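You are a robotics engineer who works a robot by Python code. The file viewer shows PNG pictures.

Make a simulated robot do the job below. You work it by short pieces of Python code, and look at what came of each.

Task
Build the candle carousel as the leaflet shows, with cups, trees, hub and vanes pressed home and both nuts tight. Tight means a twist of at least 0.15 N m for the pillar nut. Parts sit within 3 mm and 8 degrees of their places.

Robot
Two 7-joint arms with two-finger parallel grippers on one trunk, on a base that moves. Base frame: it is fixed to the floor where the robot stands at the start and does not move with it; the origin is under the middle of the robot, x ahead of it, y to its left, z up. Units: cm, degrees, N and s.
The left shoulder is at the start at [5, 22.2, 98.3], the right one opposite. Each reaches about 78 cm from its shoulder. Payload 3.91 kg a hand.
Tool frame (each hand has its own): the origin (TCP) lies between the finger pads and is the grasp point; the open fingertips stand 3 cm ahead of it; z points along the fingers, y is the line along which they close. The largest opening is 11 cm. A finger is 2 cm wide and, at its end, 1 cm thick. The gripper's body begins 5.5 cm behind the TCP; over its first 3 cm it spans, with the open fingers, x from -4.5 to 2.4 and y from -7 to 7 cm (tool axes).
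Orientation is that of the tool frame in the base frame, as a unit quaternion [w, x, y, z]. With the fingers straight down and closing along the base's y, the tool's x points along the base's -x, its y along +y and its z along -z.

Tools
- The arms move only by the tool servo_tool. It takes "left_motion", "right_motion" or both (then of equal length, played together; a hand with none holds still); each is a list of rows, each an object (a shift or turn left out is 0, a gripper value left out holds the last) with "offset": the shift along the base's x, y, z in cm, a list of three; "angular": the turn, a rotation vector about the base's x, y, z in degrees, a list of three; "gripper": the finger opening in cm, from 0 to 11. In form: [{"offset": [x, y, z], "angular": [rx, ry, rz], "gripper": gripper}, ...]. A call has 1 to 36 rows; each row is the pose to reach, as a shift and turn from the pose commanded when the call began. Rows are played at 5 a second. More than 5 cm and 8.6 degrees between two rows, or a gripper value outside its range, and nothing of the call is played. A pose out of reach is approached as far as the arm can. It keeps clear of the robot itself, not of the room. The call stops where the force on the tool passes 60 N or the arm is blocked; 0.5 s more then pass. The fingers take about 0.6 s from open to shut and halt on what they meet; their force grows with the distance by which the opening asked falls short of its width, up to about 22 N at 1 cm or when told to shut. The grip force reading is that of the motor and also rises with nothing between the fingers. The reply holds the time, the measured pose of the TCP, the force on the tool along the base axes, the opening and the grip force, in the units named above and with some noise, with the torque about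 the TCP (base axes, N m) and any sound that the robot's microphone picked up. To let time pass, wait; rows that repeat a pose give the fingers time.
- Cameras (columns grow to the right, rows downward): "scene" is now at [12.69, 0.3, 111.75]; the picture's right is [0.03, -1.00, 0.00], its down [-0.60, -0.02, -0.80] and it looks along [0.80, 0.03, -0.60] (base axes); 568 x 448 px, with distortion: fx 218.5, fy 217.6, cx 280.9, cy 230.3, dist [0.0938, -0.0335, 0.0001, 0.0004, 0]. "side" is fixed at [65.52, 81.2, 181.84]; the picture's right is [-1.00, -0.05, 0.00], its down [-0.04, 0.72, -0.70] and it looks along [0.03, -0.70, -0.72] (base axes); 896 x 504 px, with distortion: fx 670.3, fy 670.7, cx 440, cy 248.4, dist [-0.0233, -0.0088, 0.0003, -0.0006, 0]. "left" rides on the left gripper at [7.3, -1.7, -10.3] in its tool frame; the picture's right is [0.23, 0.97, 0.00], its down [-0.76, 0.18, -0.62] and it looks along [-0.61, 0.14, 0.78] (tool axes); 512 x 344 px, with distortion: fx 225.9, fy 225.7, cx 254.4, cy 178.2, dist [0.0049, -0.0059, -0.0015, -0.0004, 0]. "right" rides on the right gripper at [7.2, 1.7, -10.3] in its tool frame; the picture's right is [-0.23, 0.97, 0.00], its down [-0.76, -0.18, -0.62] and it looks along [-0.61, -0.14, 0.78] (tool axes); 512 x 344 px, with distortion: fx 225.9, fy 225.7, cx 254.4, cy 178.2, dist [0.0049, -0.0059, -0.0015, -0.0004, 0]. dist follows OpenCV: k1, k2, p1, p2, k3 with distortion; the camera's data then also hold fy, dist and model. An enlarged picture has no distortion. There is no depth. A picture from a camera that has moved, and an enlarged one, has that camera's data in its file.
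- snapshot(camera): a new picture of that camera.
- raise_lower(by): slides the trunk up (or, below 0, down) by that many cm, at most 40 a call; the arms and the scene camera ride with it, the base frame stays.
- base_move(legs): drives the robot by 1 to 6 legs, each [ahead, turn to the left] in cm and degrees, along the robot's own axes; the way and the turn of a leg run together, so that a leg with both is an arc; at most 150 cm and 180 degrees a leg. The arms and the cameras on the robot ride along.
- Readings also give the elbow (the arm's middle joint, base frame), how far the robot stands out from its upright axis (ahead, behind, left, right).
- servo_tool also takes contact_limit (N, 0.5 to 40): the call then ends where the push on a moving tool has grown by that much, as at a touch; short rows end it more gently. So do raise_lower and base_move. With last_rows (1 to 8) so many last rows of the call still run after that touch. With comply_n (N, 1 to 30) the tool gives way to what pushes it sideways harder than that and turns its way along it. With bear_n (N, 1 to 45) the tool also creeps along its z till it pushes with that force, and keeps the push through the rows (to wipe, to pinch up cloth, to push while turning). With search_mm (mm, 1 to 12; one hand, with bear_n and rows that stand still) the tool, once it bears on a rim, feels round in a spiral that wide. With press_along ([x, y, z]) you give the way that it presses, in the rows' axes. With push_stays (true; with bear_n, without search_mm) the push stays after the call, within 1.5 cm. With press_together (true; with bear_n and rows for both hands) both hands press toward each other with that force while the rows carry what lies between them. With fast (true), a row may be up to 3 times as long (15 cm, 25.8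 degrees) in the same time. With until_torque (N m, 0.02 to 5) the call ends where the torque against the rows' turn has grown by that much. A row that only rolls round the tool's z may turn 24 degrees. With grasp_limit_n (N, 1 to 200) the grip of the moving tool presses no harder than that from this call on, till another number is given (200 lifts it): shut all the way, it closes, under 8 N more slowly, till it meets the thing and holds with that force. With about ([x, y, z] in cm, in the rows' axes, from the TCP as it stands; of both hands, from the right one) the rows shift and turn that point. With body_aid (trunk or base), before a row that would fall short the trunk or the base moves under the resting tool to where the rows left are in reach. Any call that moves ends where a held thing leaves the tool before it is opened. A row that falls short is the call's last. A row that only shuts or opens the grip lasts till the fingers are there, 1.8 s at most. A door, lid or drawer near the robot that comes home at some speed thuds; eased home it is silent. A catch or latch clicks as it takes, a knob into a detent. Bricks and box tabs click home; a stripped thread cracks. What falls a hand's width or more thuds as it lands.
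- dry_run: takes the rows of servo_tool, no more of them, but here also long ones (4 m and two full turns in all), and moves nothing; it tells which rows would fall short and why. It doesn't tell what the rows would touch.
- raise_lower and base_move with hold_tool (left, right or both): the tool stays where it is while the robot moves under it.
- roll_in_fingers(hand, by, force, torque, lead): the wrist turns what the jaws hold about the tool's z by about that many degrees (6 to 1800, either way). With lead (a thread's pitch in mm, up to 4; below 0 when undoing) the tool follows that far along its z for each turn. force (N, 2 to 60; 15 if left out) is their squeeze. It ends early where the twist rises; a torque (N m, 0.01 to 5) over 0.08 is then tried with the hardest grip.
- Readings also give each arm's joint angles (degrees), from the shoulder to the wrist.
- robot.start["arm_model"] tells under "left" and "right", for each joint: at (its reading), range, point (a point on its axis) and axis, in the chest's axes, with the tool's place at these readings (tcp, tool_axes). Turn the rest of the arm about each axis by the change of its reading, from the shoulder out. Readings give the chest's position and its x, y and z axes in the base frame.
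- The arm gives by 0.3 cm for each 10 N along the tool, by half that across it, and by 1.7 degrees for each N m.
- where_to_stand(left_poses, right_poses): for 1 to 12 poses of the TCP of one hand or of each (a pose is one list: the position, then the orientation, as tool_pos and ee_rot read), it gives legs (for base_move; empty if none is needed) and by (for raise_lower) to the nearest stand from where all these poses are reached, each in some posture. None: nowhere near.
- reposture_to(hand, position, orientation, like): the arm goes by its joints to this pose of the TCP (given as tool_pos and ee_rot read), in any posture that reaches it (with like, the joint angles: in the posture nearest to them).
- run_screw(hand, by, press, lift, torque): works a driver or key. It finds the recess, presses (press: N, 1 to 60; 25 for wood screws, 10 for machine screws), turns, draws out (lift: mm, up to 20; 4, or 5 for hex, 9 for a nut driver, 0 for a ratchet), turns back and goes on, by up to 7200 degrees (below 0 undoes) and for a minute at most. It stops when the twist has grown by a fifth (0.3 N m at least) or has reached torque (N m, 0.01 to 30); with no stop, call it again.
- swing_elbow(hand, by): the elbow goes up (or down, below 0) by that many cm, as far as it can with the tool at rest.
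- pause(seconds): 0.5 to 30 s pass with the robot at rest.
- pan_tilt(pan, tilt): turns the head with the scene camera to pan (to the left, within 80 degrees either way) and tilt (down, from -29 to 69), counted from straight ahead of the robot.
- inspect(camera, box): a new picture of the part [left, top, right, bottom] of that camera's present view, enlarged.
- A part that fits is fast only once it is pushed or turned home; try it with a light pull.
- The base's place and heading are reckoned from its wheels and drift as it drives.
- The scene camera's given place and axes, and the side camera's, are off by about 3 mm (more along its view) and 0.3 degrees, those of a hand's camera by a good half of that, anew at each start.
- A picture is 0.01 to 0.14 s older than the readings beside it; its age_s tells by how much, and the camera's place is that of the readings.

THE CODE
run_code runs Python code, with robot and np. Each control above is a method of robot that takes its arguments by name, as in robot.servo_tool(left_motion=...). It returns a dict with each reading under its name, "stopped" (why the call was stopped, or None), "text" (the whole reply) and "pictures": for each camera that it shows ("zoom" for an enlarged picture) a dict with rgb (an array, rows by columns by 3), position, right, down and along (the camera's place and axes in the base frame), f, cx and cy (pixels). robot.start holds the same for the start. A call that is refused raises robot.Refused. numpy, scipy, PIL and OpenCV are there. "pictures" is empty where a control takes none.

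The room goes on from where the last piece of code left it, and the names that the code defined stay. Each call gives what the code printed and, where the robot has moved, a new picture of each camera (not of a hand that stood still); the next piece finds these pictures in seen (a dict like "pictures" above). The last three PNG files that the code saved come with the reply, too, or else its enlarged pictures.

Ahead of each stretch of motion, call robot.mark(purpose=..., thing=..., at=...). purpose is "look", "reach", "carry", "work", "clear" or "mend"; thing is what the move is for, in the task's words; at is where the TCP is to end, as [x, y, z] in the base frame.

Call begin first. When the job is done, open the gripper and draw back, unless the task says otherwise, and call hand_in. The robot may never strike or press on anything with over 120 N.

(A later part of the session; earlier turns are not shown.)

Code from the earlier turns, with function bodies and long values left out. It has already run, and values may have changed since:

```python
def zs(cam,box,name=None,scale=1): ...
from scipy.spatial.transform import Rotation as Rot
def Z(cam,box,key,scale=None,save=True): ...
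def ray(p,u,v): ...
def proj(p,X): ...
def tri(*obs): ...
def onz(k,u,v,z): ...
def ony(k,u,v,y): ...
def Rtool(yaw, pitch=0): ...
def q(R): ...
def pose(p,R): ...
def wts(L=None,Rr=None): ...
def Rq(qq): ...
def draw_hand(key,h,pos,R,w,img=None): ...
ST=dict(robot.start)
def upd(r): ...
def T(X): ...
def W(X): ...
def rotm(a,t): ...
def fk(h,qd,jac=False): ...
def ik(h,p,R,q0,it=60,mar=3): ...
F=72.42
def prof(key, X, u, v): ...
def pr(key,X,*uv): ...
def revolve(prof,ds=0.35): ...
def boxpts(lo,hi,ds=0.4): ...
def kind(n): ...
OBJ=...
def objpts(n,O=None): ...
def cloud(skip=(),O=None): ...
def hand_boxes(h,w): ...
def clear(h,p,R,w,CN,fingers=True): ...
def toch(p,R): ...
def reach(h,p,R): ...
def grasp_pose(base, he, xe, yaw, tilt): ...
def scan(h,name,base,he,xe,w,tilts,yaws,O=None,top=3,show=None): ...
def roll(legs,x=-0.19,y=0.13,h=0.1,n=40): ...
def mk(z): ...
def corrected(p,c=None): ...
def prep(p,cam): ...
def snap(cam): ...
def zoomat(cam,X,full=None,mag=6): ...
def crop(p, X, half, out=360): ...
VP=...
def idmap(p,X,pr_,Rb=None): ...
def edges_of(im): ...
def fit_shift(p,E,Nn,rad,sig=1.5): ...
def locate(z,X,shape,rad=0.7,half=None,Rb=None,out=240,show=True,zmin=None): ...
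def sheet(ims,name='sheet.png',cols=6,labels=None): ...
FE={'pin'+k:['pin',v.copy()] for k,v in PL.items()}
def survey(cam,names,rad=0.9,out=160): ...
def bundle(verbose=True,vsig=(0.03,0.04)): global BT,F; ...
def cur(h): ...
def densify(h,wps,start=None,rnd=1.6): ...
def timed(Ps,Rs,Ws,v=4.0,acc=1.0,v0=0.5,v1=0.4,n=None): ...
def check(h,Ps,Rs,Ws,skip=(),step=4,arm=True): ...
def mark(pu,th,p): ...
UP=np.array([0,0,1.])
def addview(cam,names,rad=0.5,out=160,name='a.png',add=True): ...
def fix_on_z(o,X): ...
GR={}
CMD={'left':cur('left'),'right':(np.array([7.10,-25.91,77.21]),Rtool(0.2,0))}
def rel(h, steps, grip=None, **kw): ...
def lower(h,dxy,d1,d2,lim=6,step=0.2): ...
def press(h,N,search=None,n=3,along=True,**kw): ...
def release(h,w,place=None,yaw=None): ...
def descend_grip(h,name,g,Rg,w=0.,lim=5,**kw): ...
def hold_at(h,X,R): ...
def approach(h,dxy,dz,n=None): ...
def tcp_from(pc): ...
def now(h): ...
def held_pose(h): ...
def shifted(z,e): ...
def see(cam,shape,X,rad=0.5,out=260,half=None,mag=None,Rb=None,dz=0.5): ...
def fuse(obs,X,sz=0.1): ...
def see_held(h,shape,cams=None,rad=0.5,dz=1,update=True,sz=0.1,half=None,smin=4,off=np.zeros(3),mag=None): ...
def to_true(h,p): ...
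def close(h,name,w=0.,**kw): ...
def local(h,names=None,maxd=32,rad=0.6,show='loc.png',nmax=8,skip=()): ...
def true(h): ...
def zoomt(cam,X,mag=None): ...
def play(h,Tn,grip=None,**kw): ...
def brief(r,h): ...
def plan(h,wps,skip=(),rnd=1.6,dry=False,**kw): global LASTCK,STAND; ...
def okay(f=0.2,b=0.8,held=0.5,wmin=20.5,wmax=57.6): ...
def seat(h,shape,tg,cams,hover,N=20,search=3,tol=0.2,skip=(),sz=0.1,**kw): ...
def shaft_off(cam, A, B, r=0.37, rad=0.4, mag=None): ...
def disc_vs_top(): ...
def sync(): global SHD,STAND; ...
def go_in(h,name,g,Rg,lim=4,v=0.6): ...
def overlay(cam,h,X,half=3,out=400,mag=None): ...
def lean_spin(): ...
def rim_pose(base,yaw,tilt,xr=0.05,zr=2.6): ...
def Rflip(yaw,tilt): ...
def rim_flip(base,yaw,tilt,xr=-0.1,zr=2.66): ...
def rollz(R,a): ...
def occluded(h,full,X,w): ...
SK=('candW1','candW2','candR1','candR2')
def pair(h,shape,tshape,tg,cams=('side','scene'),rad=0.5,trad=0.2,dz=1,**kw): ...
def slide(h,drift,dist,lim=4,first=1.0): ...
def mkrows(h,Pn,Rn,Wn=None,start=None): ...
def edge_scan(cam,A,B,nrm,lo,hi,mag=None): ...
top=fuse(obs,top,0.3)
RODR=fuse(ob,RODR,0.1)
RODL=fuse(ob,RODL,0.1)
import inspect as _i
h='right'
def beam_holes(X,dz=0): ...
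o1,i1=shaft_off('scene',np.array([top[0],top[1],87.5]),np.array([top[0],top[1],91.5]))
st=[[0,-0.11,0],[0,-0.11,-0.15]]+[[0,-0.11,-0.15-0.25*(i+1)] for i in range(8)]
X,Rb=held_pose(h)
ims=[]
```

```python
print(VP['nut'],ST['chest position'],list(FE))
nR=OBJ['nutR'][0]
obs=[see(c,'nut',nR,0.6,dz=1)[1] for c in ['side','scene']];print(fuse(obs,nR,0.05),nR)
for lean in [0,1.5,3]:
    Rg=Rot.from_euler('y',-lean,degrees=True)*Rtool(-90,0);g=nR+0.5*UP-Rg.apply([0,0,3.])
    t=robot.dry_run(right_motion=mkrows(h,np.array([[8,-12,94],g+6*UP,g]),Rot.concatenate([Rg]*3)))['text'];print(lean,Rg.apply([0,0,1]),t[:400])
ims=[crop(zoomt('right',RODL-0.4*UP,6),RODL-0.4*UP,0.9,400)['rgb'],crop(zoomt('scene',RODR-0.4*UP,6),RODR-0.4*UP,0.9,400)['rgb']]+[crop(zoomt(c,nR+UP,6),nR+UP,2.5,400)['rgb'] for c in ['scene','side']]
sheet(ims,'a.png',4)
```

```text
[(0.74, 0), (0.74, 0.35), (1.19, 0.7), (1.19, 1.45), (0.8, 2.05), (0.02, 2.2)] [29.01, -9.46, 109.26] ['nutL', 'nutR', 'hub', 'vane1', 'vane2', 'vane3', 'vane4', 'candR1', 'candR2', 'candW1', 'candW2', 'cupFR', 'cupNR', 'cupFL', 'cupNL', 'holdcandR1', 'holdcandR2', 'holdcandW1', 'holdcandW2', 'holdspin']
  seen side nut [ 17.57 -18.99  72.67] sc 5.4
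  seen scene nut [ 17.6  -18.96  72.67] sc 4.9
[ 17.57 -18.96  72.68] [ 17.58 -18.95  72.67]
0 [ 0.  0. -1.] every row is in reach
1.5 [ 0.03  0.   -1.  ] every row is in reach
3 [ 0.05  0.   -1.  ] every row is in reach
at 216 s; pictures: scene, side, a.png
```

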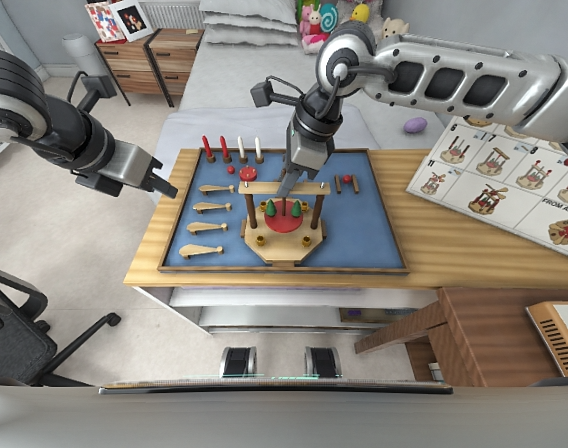

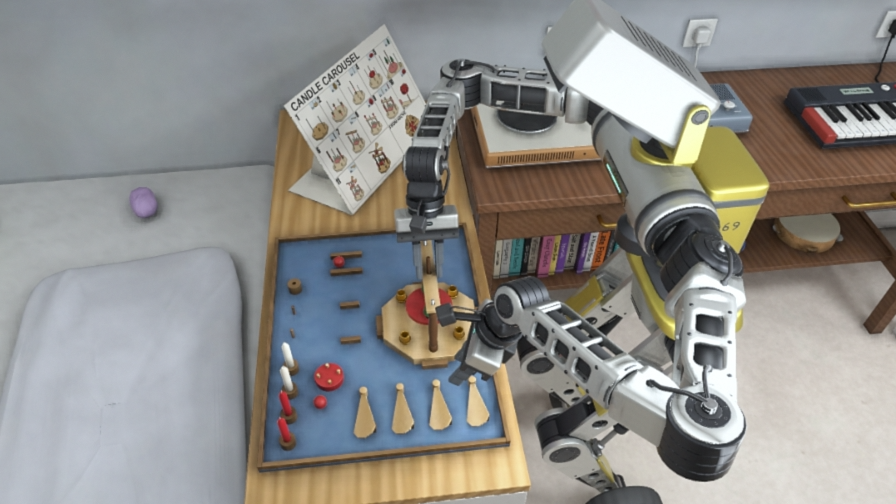

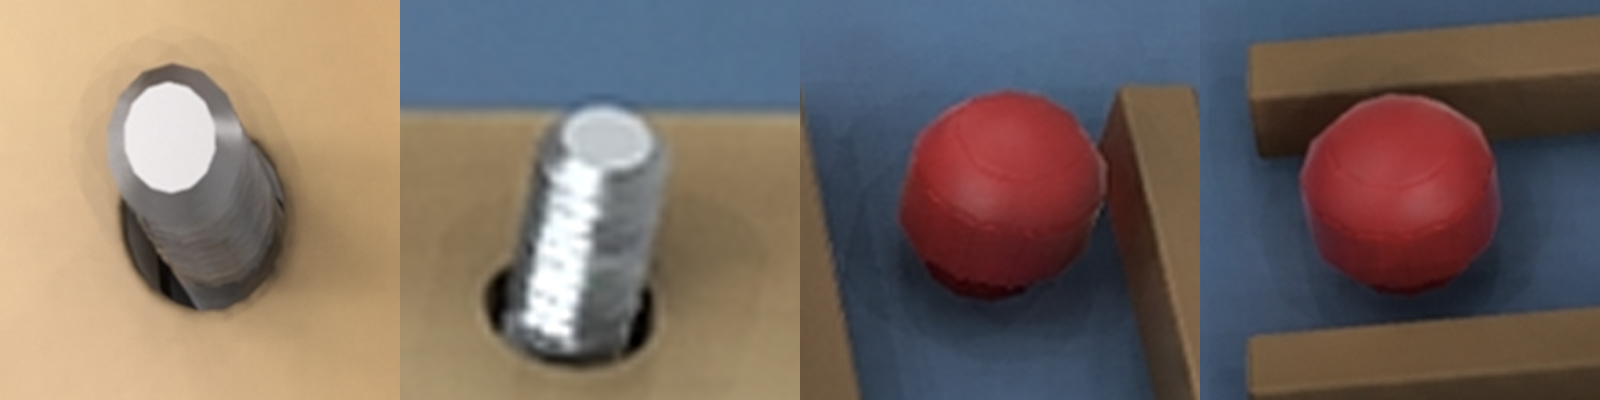

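```python
OBJ['nutR'][0]=np.array([17.57,-18.96,F]);FE['nutR']=('nut',OBJ['nutR'][0])
mark('clear','beam',np.array([-0.5,-2.5,96]))
release(h,3.8,place=[-0.52,-0.09,87.85],yaw=89.35)
Rg=Rtool(-90,0);g=OBJ['nutR'][0]+3.5*UP
p0,R0=CMD[h];a=p0-R0.apply([0,0,5.5])
Tn=plan(h,[(a,R0,3.8),(np.array([9,-12,94.]),Rot.from_euler('x',8,degrees=True)*Rg,3.8),(g+np.array([-0.3,0,8.]),Rg,3.8),(g+2.6*UP,Rg,3.8)],skip=('nutR',),dry=True)
if okay(wmax=58):
    mark('reach','nut',g)
    r=play(h,Tn);local(h,maxd=40,skip=SK+('nutR',) if isinstance(SK,tuple) else list(SK)+['nutR'],show=None)
    Xn,o=see(h,'nut',OBJ['nutR'][0],0.5,dz=1);print(true(h)[0]-g,ST['chest position']);sheet([o['im']],'a.png')
```

```text
t 216.9 right [-0.52 -0.69 91.11] yaw -90.5 tilt -19.9 F [ 0.3  0.  -0.4] M [-0.   -0.01  0.01] open 3.73 grip 0.1 q [86, 28, -86, 101, -87, 74, -18]
check {'f': (0.59, 'tip', 'beam', 0.0), 'b': (3.86, 'rail', 'spin', 0.0), 'held': (9,), 'arm': (9,), 'w': (40.2, 57.1)} 0.0 [79.0, 15.0, -93.0, 35.0, -91.0, 78.0, -69.0] rows 13
dry: every row is in reach
t 220.0 right [ 17.56 -19.02  79.01] yaw -89.8 tilt -0.1 F [-0.1  0.6  0.3] M [ 0.04  0.   -0.02] open 3.73 grip 0.2 q [79, 14, -92, 35, -92, 79, -70]
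   miss [-0.01 -0.06  0.24]
local right [0. 0. 0. 0. 0. 0.] {} dropped []
  seen right nut [ 17.53 -19.08  72.67] sc 6.0
[-0.01  0.    2.79] [29.02, -9.46, 109.26]
at 220 s; pictures: scene, right, side, a.png
```

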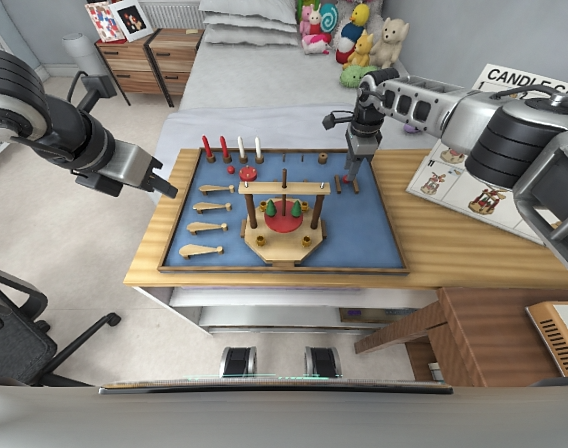

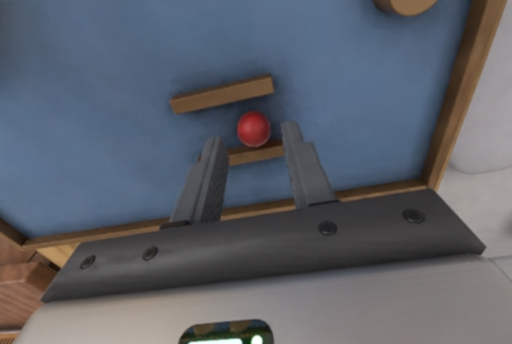

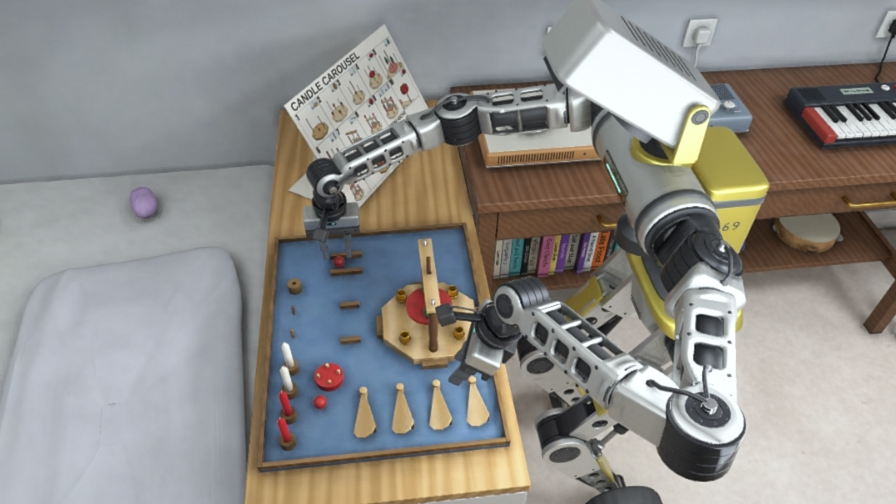

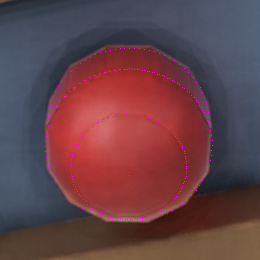

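```python
local(h,maxd=40,skip=SK,show=None)
ok=descend_grip(h,'nutR',g,Rg,lim=4)
print(true(h)[0]-g,ST['chest position'])
if ok:
    a,ims=see_held(h,'nut',['right'],dz=1,update=False)
    ims+=[overlay(c,h,OBJ['nutR'][0]+UP,3,400) if False else crop(zoomt(c,OBJ['nutR'][0]+UP,6 if c!='right' else 4),OBJ['nutR'][0]+UP,3,400)['rgb'] for c in ['side','scene','right']]
    sheet(ims,'a.png')
```

```text
local right [ 0.05  0.12 -0.06  0.02 -0.01  0.  ] {'nutR': 0.01} dropped []
check {'f': (0.84, 'tip', 'rails', 0.86), 'b': (4, '', '', 0.0), 'held': (9,), 'arm': (9,), 'w': (57.1, 57.6)} 0.01 [76.0, 12.0, -92.0, 30.0, -92.0, 76.0, -72.0] rows 6
t 221.6 right [ 17.54 -19.08  76.17] yaw -89.8 tilt -0.1 F [-0.6  0.3  0.8] M [-0.02 -0.01  0.  ] open 3.73 grip 0.0 q [76, 12, -92, 28, -92, 76, -73]
   miss [0.01 0.01 0.13]
t 222.2 right [ 17.54 -19.04  76.06] yaw -89.8 tilt -0.1 F [0.5 0.8 0.1] M [0.   0.03 0.01] open 2.25 grip 22.2 q [76, 13, -92, 30, -92, 76, -71]
local right [0. 0. 0. 0. 0. 0.] {} dropped []
   in tool [0.02 0.04 3.34]
[-0.05 -0.02 -0.16] [29.02, -9.46, 109.26]
  seen right nut [ 17.51 -19.06  72.67] sc 5.7
held [ 17.51 -19.06  72.67] in tool [-0.08 -0.02  3.33] was [0.02 0.   3.34]
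at 222 s; pictures: scene, right, side, a.png
```

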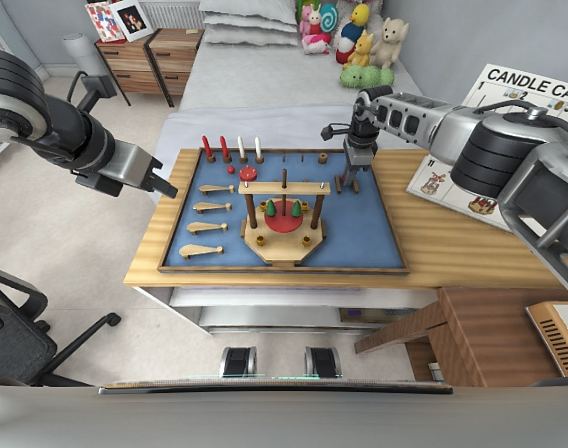

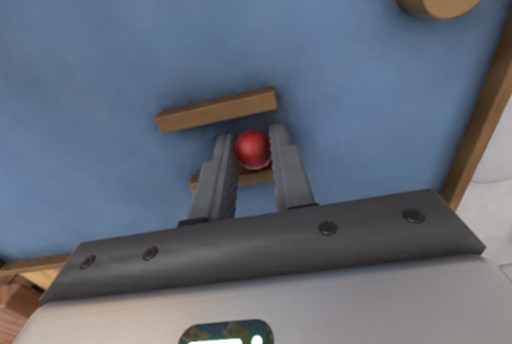

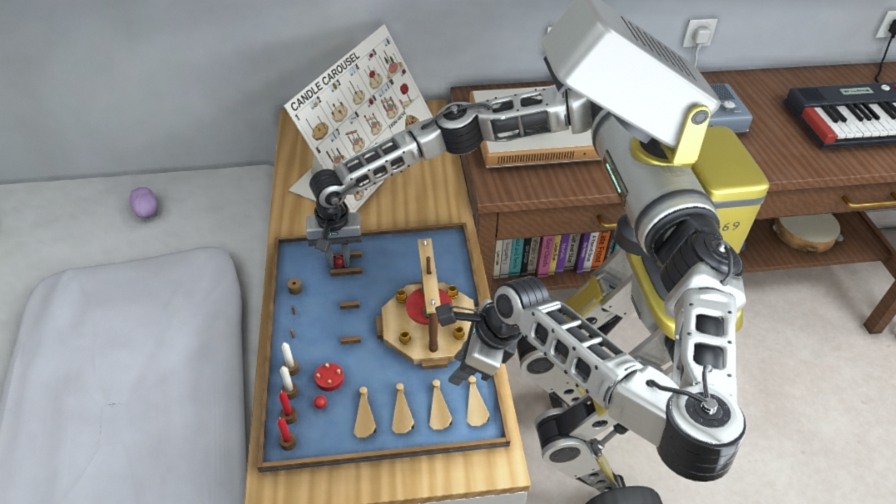

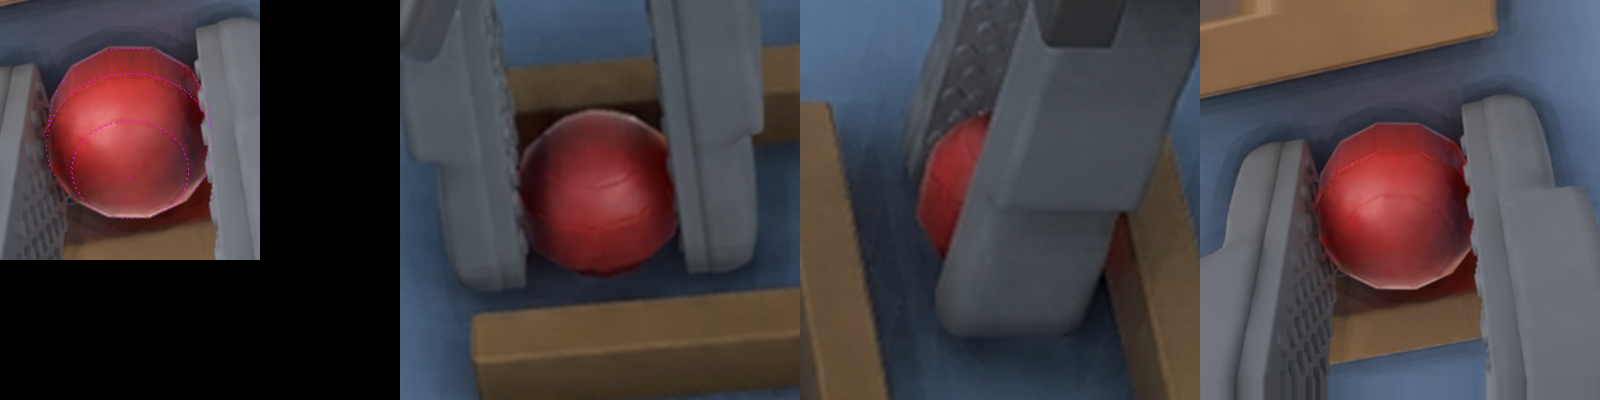

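```python
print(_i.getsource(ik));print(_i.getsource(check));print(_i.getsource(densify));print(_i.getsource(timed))
GR[h]=np.array([-0.04,0,3.37])
RODR=np.array([-0.61,-7.62,89.56]);RODL=np.array([-0.43,7.43,89.56])
p0,R0=CMD[h]
for yaw in [-90,-45,0,30]:
    Rp=Rtool(yaw,0);pp=hold_at(h,RODR+1.0*UP,Rp)
    Tn=plan(h,[(p0+np.array([-0.5,0,5]),R0),(np.array([8,-13,95.]),Rtool((yaw-90)/2-0*15,0)),(pp+2.5*UP,Rp),(pp,Rp)],dry=True)
```

```text
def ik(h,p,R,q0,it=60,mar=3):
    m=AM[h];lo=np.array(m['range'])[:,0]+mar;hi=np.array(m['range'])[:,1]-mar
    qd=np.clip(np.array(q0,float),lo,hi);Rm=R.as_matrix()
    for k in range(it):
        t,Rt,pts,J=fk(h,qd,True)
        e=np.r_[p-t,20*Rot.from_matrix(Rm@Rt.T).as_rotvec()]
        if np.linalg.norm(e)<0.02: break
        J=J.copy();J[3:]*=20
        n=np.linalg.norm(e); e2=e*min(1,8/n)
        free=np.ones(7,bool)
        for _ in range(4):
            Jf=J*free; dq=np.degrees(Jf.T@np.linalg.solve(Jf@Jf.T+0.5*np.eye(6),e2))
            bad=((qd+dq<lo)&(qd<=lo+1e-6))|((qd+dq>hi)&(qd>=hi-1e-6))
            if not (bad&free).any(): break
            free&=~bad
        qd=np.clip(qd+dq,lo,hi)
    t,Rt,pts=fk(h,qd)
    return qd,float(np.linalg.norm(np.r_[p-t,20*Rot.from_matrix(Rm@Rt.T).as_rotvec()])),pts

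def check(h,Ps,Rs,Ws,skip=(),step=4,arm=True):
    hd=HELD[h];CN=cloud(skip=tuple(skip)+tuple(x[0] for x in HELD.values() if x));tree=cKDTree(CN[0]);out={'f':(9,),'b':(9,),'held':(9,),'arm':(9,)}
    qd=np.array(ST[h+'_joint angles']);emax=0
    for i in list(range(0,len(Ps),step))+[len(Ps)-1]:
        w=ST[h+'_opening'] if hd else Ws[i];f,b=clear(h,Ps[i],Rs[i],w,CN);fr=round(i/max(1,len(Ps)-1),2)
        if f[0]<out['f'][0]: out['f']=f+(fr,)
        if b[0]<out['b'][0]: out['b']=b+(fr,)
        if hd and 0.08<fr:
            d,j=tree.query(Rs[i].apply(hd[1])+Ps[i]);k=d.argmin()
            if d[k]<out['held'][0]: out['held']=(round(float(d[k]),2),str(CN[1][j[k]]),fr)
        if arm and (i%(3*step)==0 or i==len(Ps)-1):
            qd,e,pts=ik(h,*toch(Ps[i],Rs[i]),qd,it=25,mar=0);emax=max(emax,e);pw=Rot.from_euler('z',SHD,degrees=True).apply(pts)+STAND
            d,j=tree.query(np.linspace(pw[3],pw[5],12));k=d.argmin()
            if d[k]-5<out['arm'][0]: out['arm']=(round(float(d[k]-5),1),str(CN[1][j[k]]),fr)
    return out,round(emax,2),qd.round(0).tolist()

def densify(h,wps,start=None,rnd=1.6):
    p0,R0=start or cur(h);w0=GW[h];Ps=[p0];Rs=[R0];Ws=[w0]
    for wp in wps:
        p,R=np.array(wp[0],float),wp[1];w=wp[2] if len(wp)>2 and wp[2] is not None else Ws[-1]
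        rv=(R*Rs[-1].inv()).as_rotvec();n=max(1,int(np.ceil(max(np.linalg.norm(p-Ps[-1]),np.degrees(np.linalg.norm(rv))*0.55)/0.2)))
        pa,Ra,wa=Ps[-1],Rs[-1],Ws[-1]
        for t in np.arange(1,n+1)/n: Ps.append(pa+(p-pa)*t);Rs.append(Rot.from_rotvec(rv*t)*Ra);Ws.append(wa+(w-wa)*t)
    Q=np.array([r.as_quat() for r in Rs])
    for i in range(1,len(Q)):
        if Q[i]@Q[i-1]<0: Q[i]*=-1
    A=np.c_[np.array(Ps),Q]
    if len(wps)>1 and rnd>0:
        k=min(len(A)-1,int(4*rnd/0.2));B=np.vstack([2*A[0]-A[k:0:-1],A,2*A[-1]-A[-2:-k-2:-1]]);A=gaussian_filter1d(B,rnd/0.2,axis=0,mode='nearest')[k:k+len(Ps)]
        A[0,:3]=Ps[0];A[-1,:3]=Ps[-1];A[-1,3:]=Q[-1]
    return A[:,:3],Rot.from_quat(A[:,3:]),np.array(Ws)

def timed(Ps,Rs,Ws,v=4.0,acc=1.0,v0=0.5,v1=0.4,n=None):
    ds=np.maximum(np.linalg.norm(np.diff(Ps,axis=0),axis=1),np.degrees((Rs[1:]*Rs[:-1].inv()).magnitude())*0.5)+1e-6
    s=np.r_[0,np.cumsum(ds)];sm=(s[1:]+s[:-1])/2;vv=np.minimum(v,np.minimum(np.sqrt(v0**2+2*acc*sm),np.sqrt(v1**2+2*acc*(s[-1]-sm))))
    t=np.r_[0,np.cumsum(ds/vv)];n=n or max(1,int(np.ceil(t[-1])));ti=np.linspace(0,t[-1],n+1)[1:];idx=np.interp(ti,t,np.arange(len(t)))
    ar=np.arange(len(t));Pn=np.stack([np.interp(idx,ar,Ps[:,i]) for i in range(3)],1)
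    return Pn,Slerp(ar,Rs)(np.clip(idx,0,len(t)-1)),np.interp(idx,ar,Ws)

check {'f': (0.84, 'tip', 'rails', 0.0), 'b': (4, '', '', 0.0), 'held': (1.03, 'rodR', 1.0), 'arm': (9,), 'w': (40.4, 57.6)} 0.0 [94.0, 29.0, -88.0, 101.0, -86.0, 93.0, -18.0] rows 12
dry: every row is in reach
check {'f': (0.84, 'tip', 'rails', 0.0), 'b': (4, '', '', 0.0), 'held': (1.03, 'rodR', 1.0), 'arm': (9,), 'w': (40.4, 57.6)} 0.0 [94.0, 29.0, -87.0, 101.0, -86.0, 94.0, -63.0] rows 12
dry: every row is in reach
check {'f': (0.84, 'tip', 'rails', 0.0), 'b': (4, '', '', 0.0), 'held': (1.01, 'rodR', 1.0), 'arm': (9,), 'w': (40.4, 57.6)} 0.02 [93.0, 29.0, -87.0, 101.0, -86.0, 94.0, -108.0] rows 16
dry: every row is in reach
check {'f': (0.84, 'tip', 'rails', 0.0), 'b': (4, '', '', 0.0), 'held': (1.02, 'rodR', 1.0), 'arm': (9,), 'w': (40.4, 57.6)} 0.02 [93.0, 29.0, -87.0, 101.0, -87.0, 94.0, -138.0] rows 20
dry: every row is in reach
at 222 s; pictures: scene, side
```

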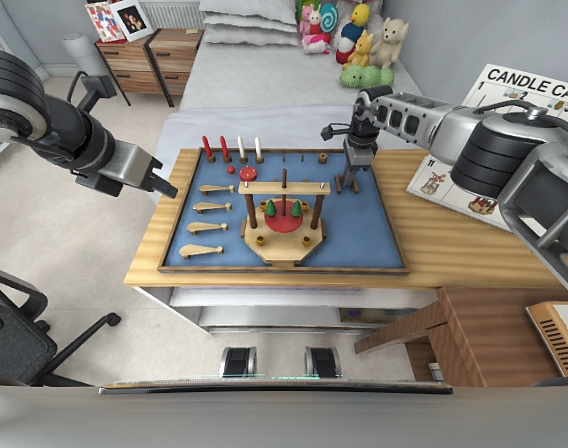

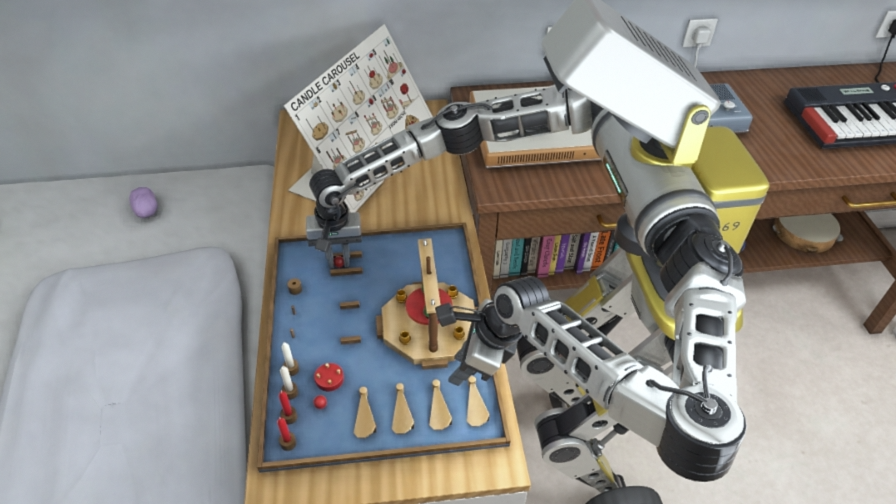

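```python
Rp=Rtool(0,0);pp=hold_at(h,RODR+0.9*UP,Rp)
Tn=plan(h,[(p0+np.array([-0.5,0,5]),R0),(np.array([8,-13,95.]),Rtool(-40,0)),(pp+2.5*UP,Rtool(-3,0)),(pp,Rp)],dry=True)
if okay(wmax=58):
    mark('carry','nut',hold_at(h,RODR-0.2*UP,Rp))
    r=play(h,Tn)
    FE['rodL']=('rodtop',RODL)
    local(h,maxd=40,skip=SK,show=None)
    a,ims=see_held(h,'nut',['right'],dz=1,update=False)
    a,i2=see_held(h,'nut',['scene','side'],dz=1,update=False)
    ob=[see(c,'rodtop',RODR,0.3,dz=0)[1] for c in ['scene','side']]
    ims+=i2+[o['im'] for o in ob];sheet(ims,'a.png')
    sheet([crop(zoomt(c,RODR+UP,6 if c!='right' else 3),RODR+UP,3.5,450)['rgb'] for c in ['side','scene','right']],'b.png')
```

```text
check {'f': (0.84, 'tip', 'rails', 0.0), 'b': (4, '', '', 0.0), 'held': (0.92, 'rodR', 1.0), 'arm': (9,), 'w': (40.3, 57.6)} 0.02 [93.0, 29.0, -87.0, 101.0, -86.0, 94.0, -108.0] rows 16
dry: every row is in reach
t 225.8 right [-0.61 -7.53 93.89] yaw 0.0 tilt -0.4 F [ 1.   0.2 -0.3] M [-0.03  0.01  0.01] open 2.25 grip 22.1 q [92, 29, -87, 101, -87, 94, -108]
   miss [0.04 0.09 0.06]
local right [ 0.08  0.   -0.04  0.1   0.04  0.2 ] {'rodL': 0.01, 'cupNR': 0.02, 'vane3': 0.02} dropped []
  seen right nut [-0.57 -7.51 90.49] sc 5.0
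held [-0.57 -7.51 90.49] in tool [-0.08 -0.04  3.37] was [-0.04  0.    3.37]
  seen scene nut [-0.61 -7.5  90.49] sc 4.7
  seen side nut [-0.73 -8.   90.49] sc 2.2
held [-0.61 -7.5  90.49] in tool [-0.04 -0.03  3.37] was [-0.04  0.    3.37]
  seen scene rodtop [-0.61 -7.61 89.56] sc 6.4
  seen side rodtop [-0.51 -7.22 89.56] sc 1.3
at 226 s; pictures: scene, right, side, a.png, b.png
```

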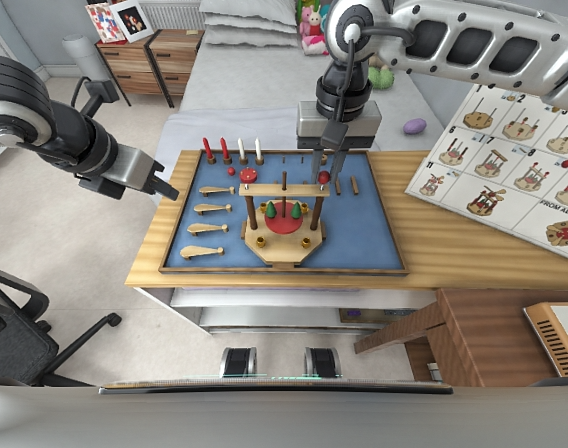

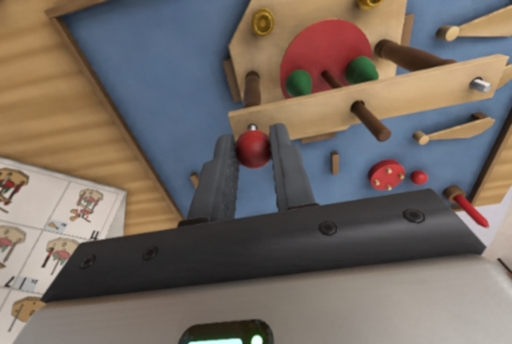

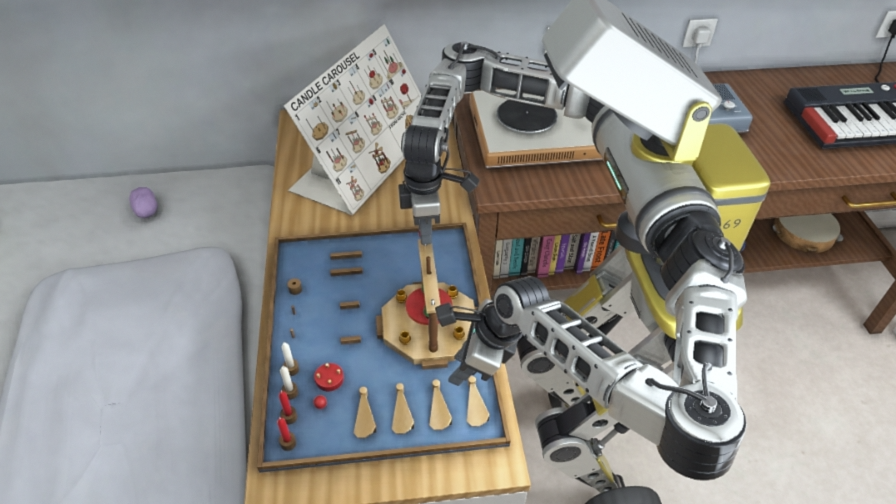

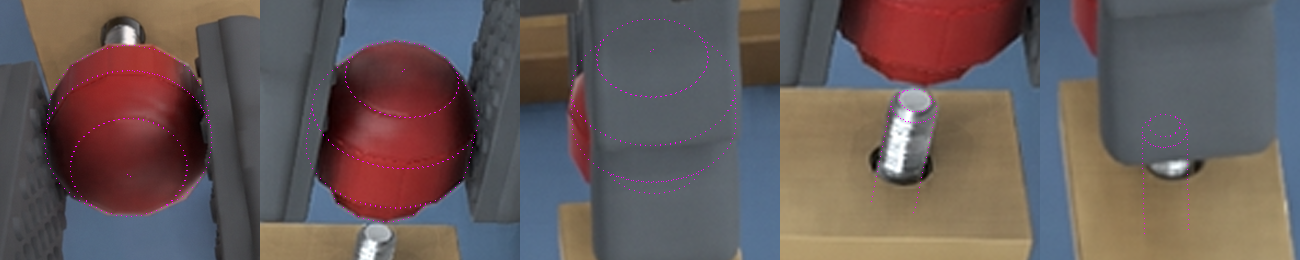

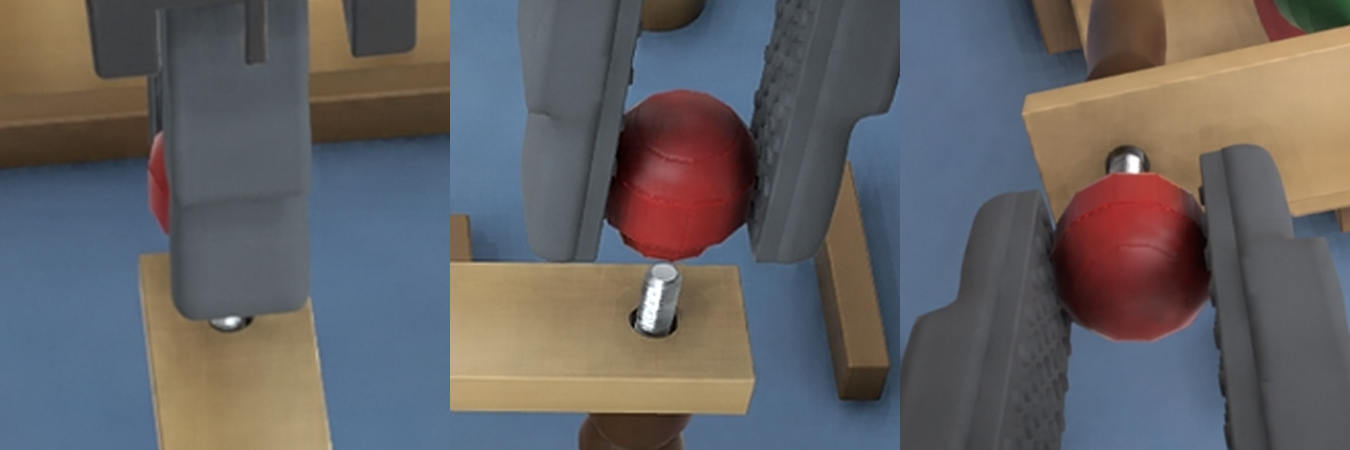

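```python
r=lower(h,np.array([-0.02,-0.10]),0.6,1.0,lim=2.5,step=0.15)
local(h,maxd=40,skip=SK,show=None)
a,ims=see_held(h,'nut',['right','scene'],dz=1,update=False);print(a-RODR)
sheet(ims+[crop(zoomt(c,RODR+UP,6 if c!='right' else 3),RODR+UP,3.5,450)['rgb'] for c in ['scene','right']],'a.png')
```

```text
t 227.9 right [-0.57 -7.66 92.17] yaw -0.1 tilt 0.1 F [ 0.   0.3 -1. ] M [ 0.04 -0.01  0.  ] open 2.25 grip 21.9 q [91, 30, -88, 101, -89, 92, -108]
   miss [ 0.1   0.06 -0.06]
local right [ 0.11  0.03  0.04  0.03 -0.04  0.03] {'cupNR': 0.01, 'vane3': 0.0} dropped []
  seen right nut [-0.56 -7.63 88.93] sc 5.0
  seen scene nut [-0.7  -7.65 88.93] sc 4.3
held [-0.57 -7.65 88.87] in tool [-0.07 -0.06  3.43] was [-0.04  0.    3.37]
[ 0.04 -0.03 -0.69]
at 228 s; pictures: scene, right, side, a.png
```

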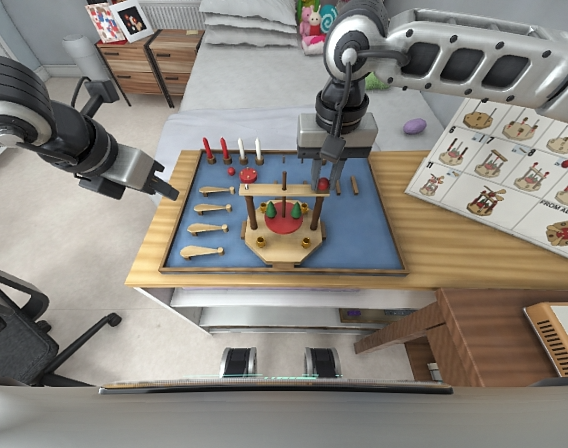

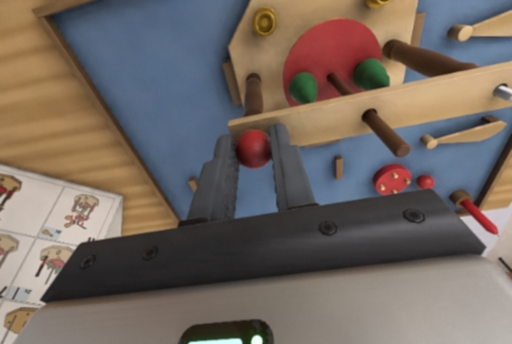

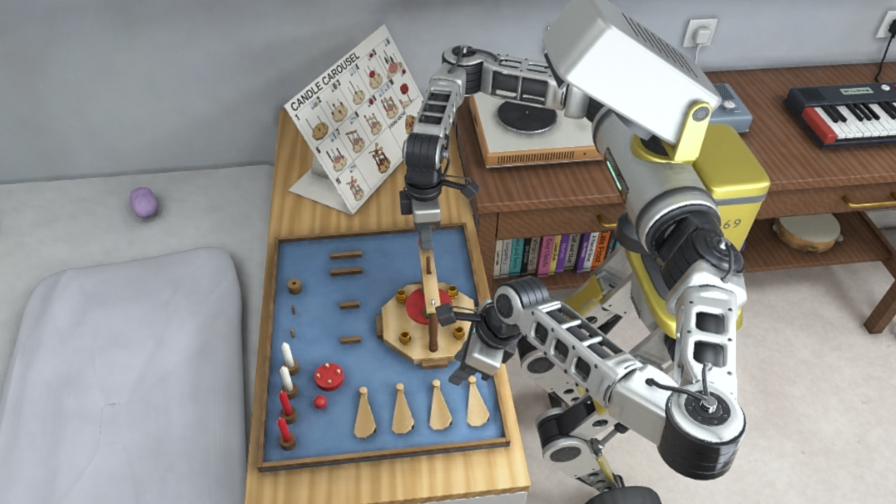

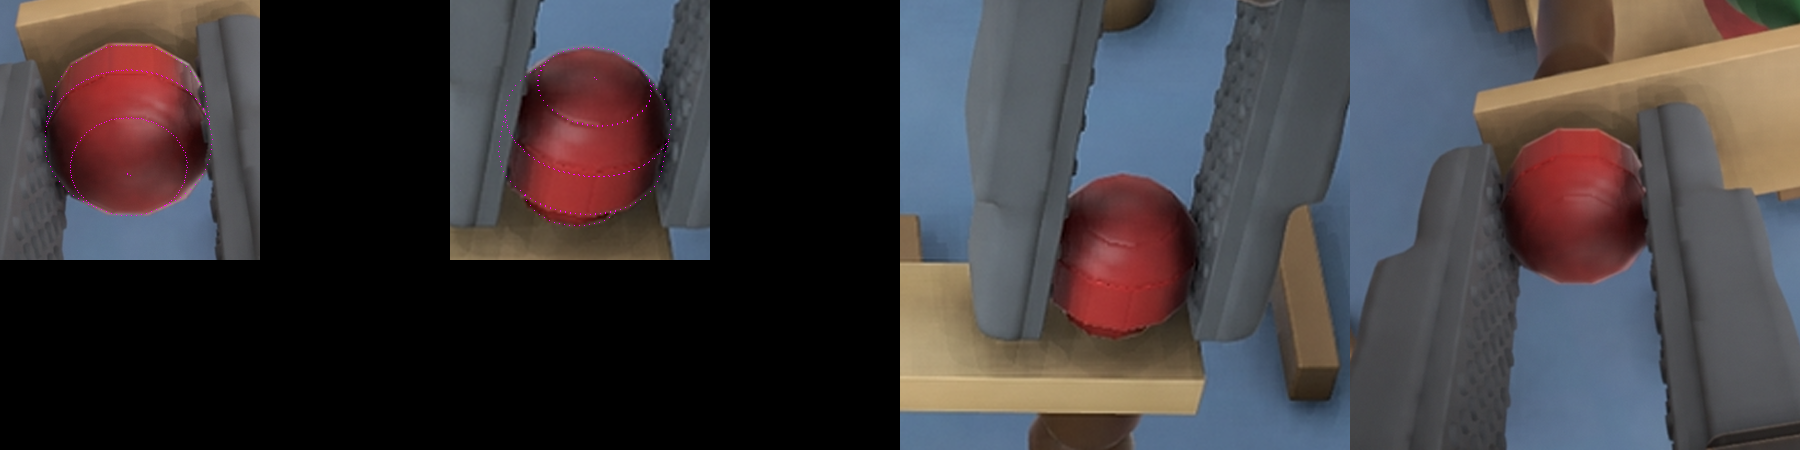

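```python
r=rel(h,[[0,0,-0.1*(i+1)] for i in range(5)],contact_limit=2.5)
local(h,maxd=40,skip=SK,show=None)
a,ims=see_held(h,'nut',['right','scene'],dz=1,update=False);print(a-RODR,held_pose(h)[0])
sheet(ims+[crop(zoomt(c,RODR+UP,6 if c!='right' else 3),RODR,2.5,450)['rgb'] for c in ['scene','right']],'a.png')
```

```text
t 228.9 right [-0.63 -7.54 92.09] yaw -0.1 tilt 0.1 F [0.4 1.6 1. ] M [0.05 0.   0.  ] open 2.25 grip 22.1 q [91, 29, -88, 101, -89, 92, -108]
   >> stopped in row 2 (right hand): the force on the tool changed by as much as was asked; the commanded pose now lies on the row's line, as far along as the tool got
   miss [0.04 0.18 0.36]
local right [ 0.15  0.02 -0.04 -0.03 -0.03  0.19] {'cupNR': 0.02, 'vane3': 0.01} dropped []
  seen right nut [-0.52 -7.63 88.73] sc 4.8
  seen scene nut [-0.56 -7.66 88.73] sc 4.3
held [-0.53 -7.65 88.72] in tool [-0.07 -0.06  3.38] was [-0.04  0.    3.37]
[ 0.08 -0.03 -0.84] [-0.56 -7.59 88.73]
at 229 s; pictures: scene, side, a.png
```

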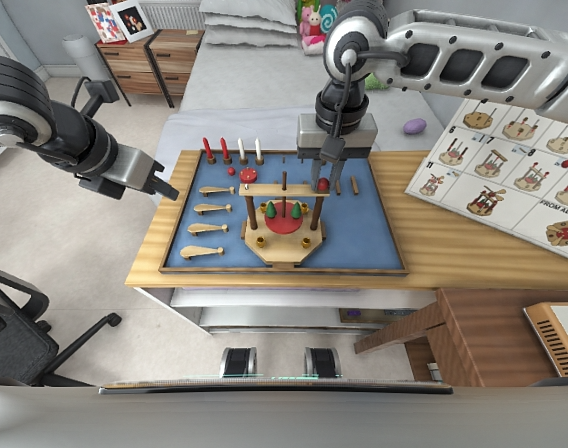

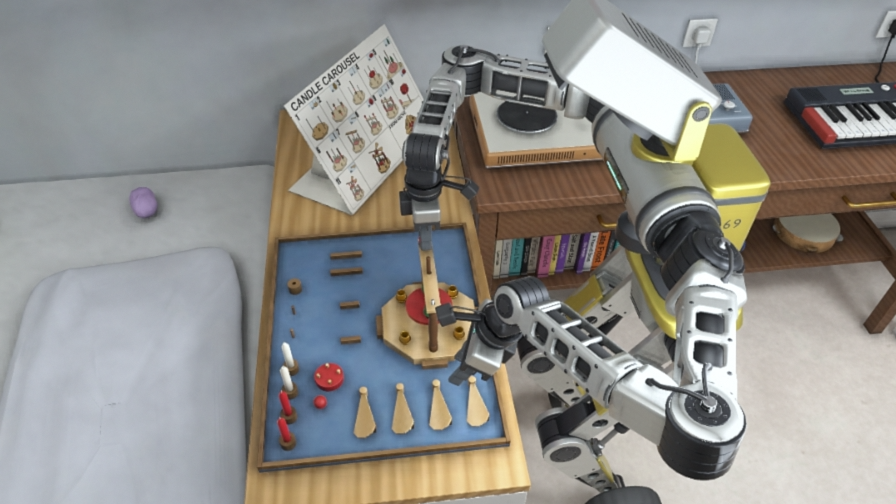

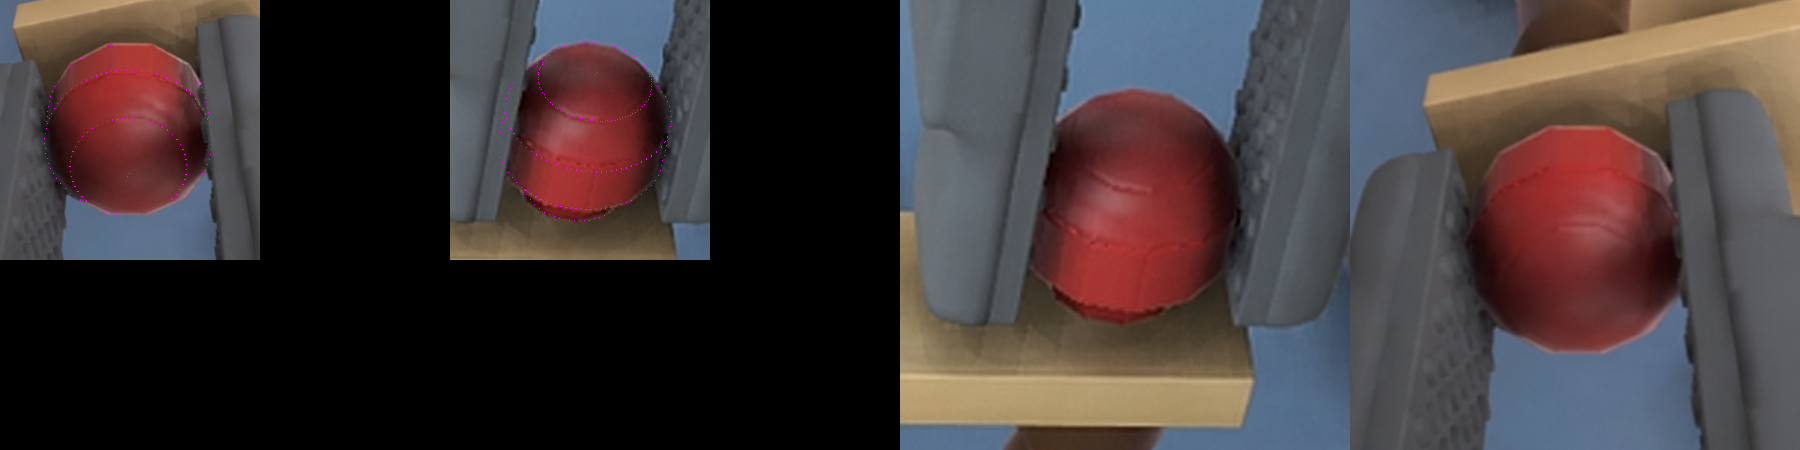

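```python
mark('work','nut',cur(h)[0])
angs=np.cumsum([8,14]+[18]*12+[14,8])
rows=[{'offset':[0,0,0],'angular':[0,0,-float(a)]} for a in angs]
r=upd(robot.servo_tool(right_motion=rows,bear_n=3,until_torque=0.08));CMD[h]=cur(h);brief(r,h)
print(r['text'][-900:])
local(h,maxd=40,skip=SK,show=None)
a,ims=see_held(h,'nut',['right','side'],dz=1,update=False);print(a-RODR,held_pose(h)[0])
sheet(ims+[crop(zoomt(c,RODR+UP,6 if c!='right' else 3),RODR,2.5,450)['rgb'] for c in ['side','right']],'a.png')
```

```text
t 232.5 right [-0.58 -7.75 92.08] yaw 99.8 tilt -0.1 F [-0.1  0.   1.7] M [0.01 0.02 0.01] open 2.25 grip 21.8 q [88, 29, -86, 101, -91, 94, 152]
t: [0.018, 0.974, -0.09, 0.206]
left_wrist_force: [0.6, 0.8, -0.2]
left_torque: [-0.04, -0.03, -0.02]
left_opening: 3.44
left_grasp_force: 0.1
left_joint angles: [109.5, 68.1, -112.1, 131.8, -104.6, 65.0, 46.7]
left_elbow: [37.58, 42.11, 113.15]
right_tool_pos: [72.55, -10.41, 92.08]
right_ee_rot: [0.001, 0.816, -0.579, 0.0]
right_wrist_force: [-0.1, 0.0, 1.7]
right_torque: [0.01, 0.02, 0.01]
right_opening: 2.25
right_grasp_force: 21.8
right_joint angles: [88.5, 29.2, -85.8, 101.0, -90.6, 93.8, 152.3]
right_elbow: [66.24, -38.63, 109.3]
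right joints allow a turn about the tool's z of: [20.0, -320.0]
trunk travel left (down, up): [-34.0, 14.3]
robot x, y, heading: [29.02, -9.28, 10.0]
stands out: [48.7, 29.3, 55.6, 40.8]
chest position: [28.89, -9.31, 109.82]
chest axes: [[0.9855, 0.1699, 0.0002], [-0.1699, 0.9855, -0.0001], [-0.0002, 0.0, 1.0]]
head pan, tilt: [0.1, 56.0]
stops so far: 2
local right [ 0.11  0.14  0.05  0.06 -0.1   0.15] {'cupNR': 0.02, 'cupFR': 0.03} dropped []
  seen right nut [-0.55 -7.55 88.84] sc 4.1
  seen side nut [-0.56 -7.52 88.84] sc 4.0
held [-0.55 -7.54 88.82] in tool [-0.1  -0.04  3.38] was [-0.04  0.    3.37]
[ 0.06  0.08 -0.74] [-0.58 -7.6  88.84]
at 232 s; pictures: scene, right, side, a.png
```

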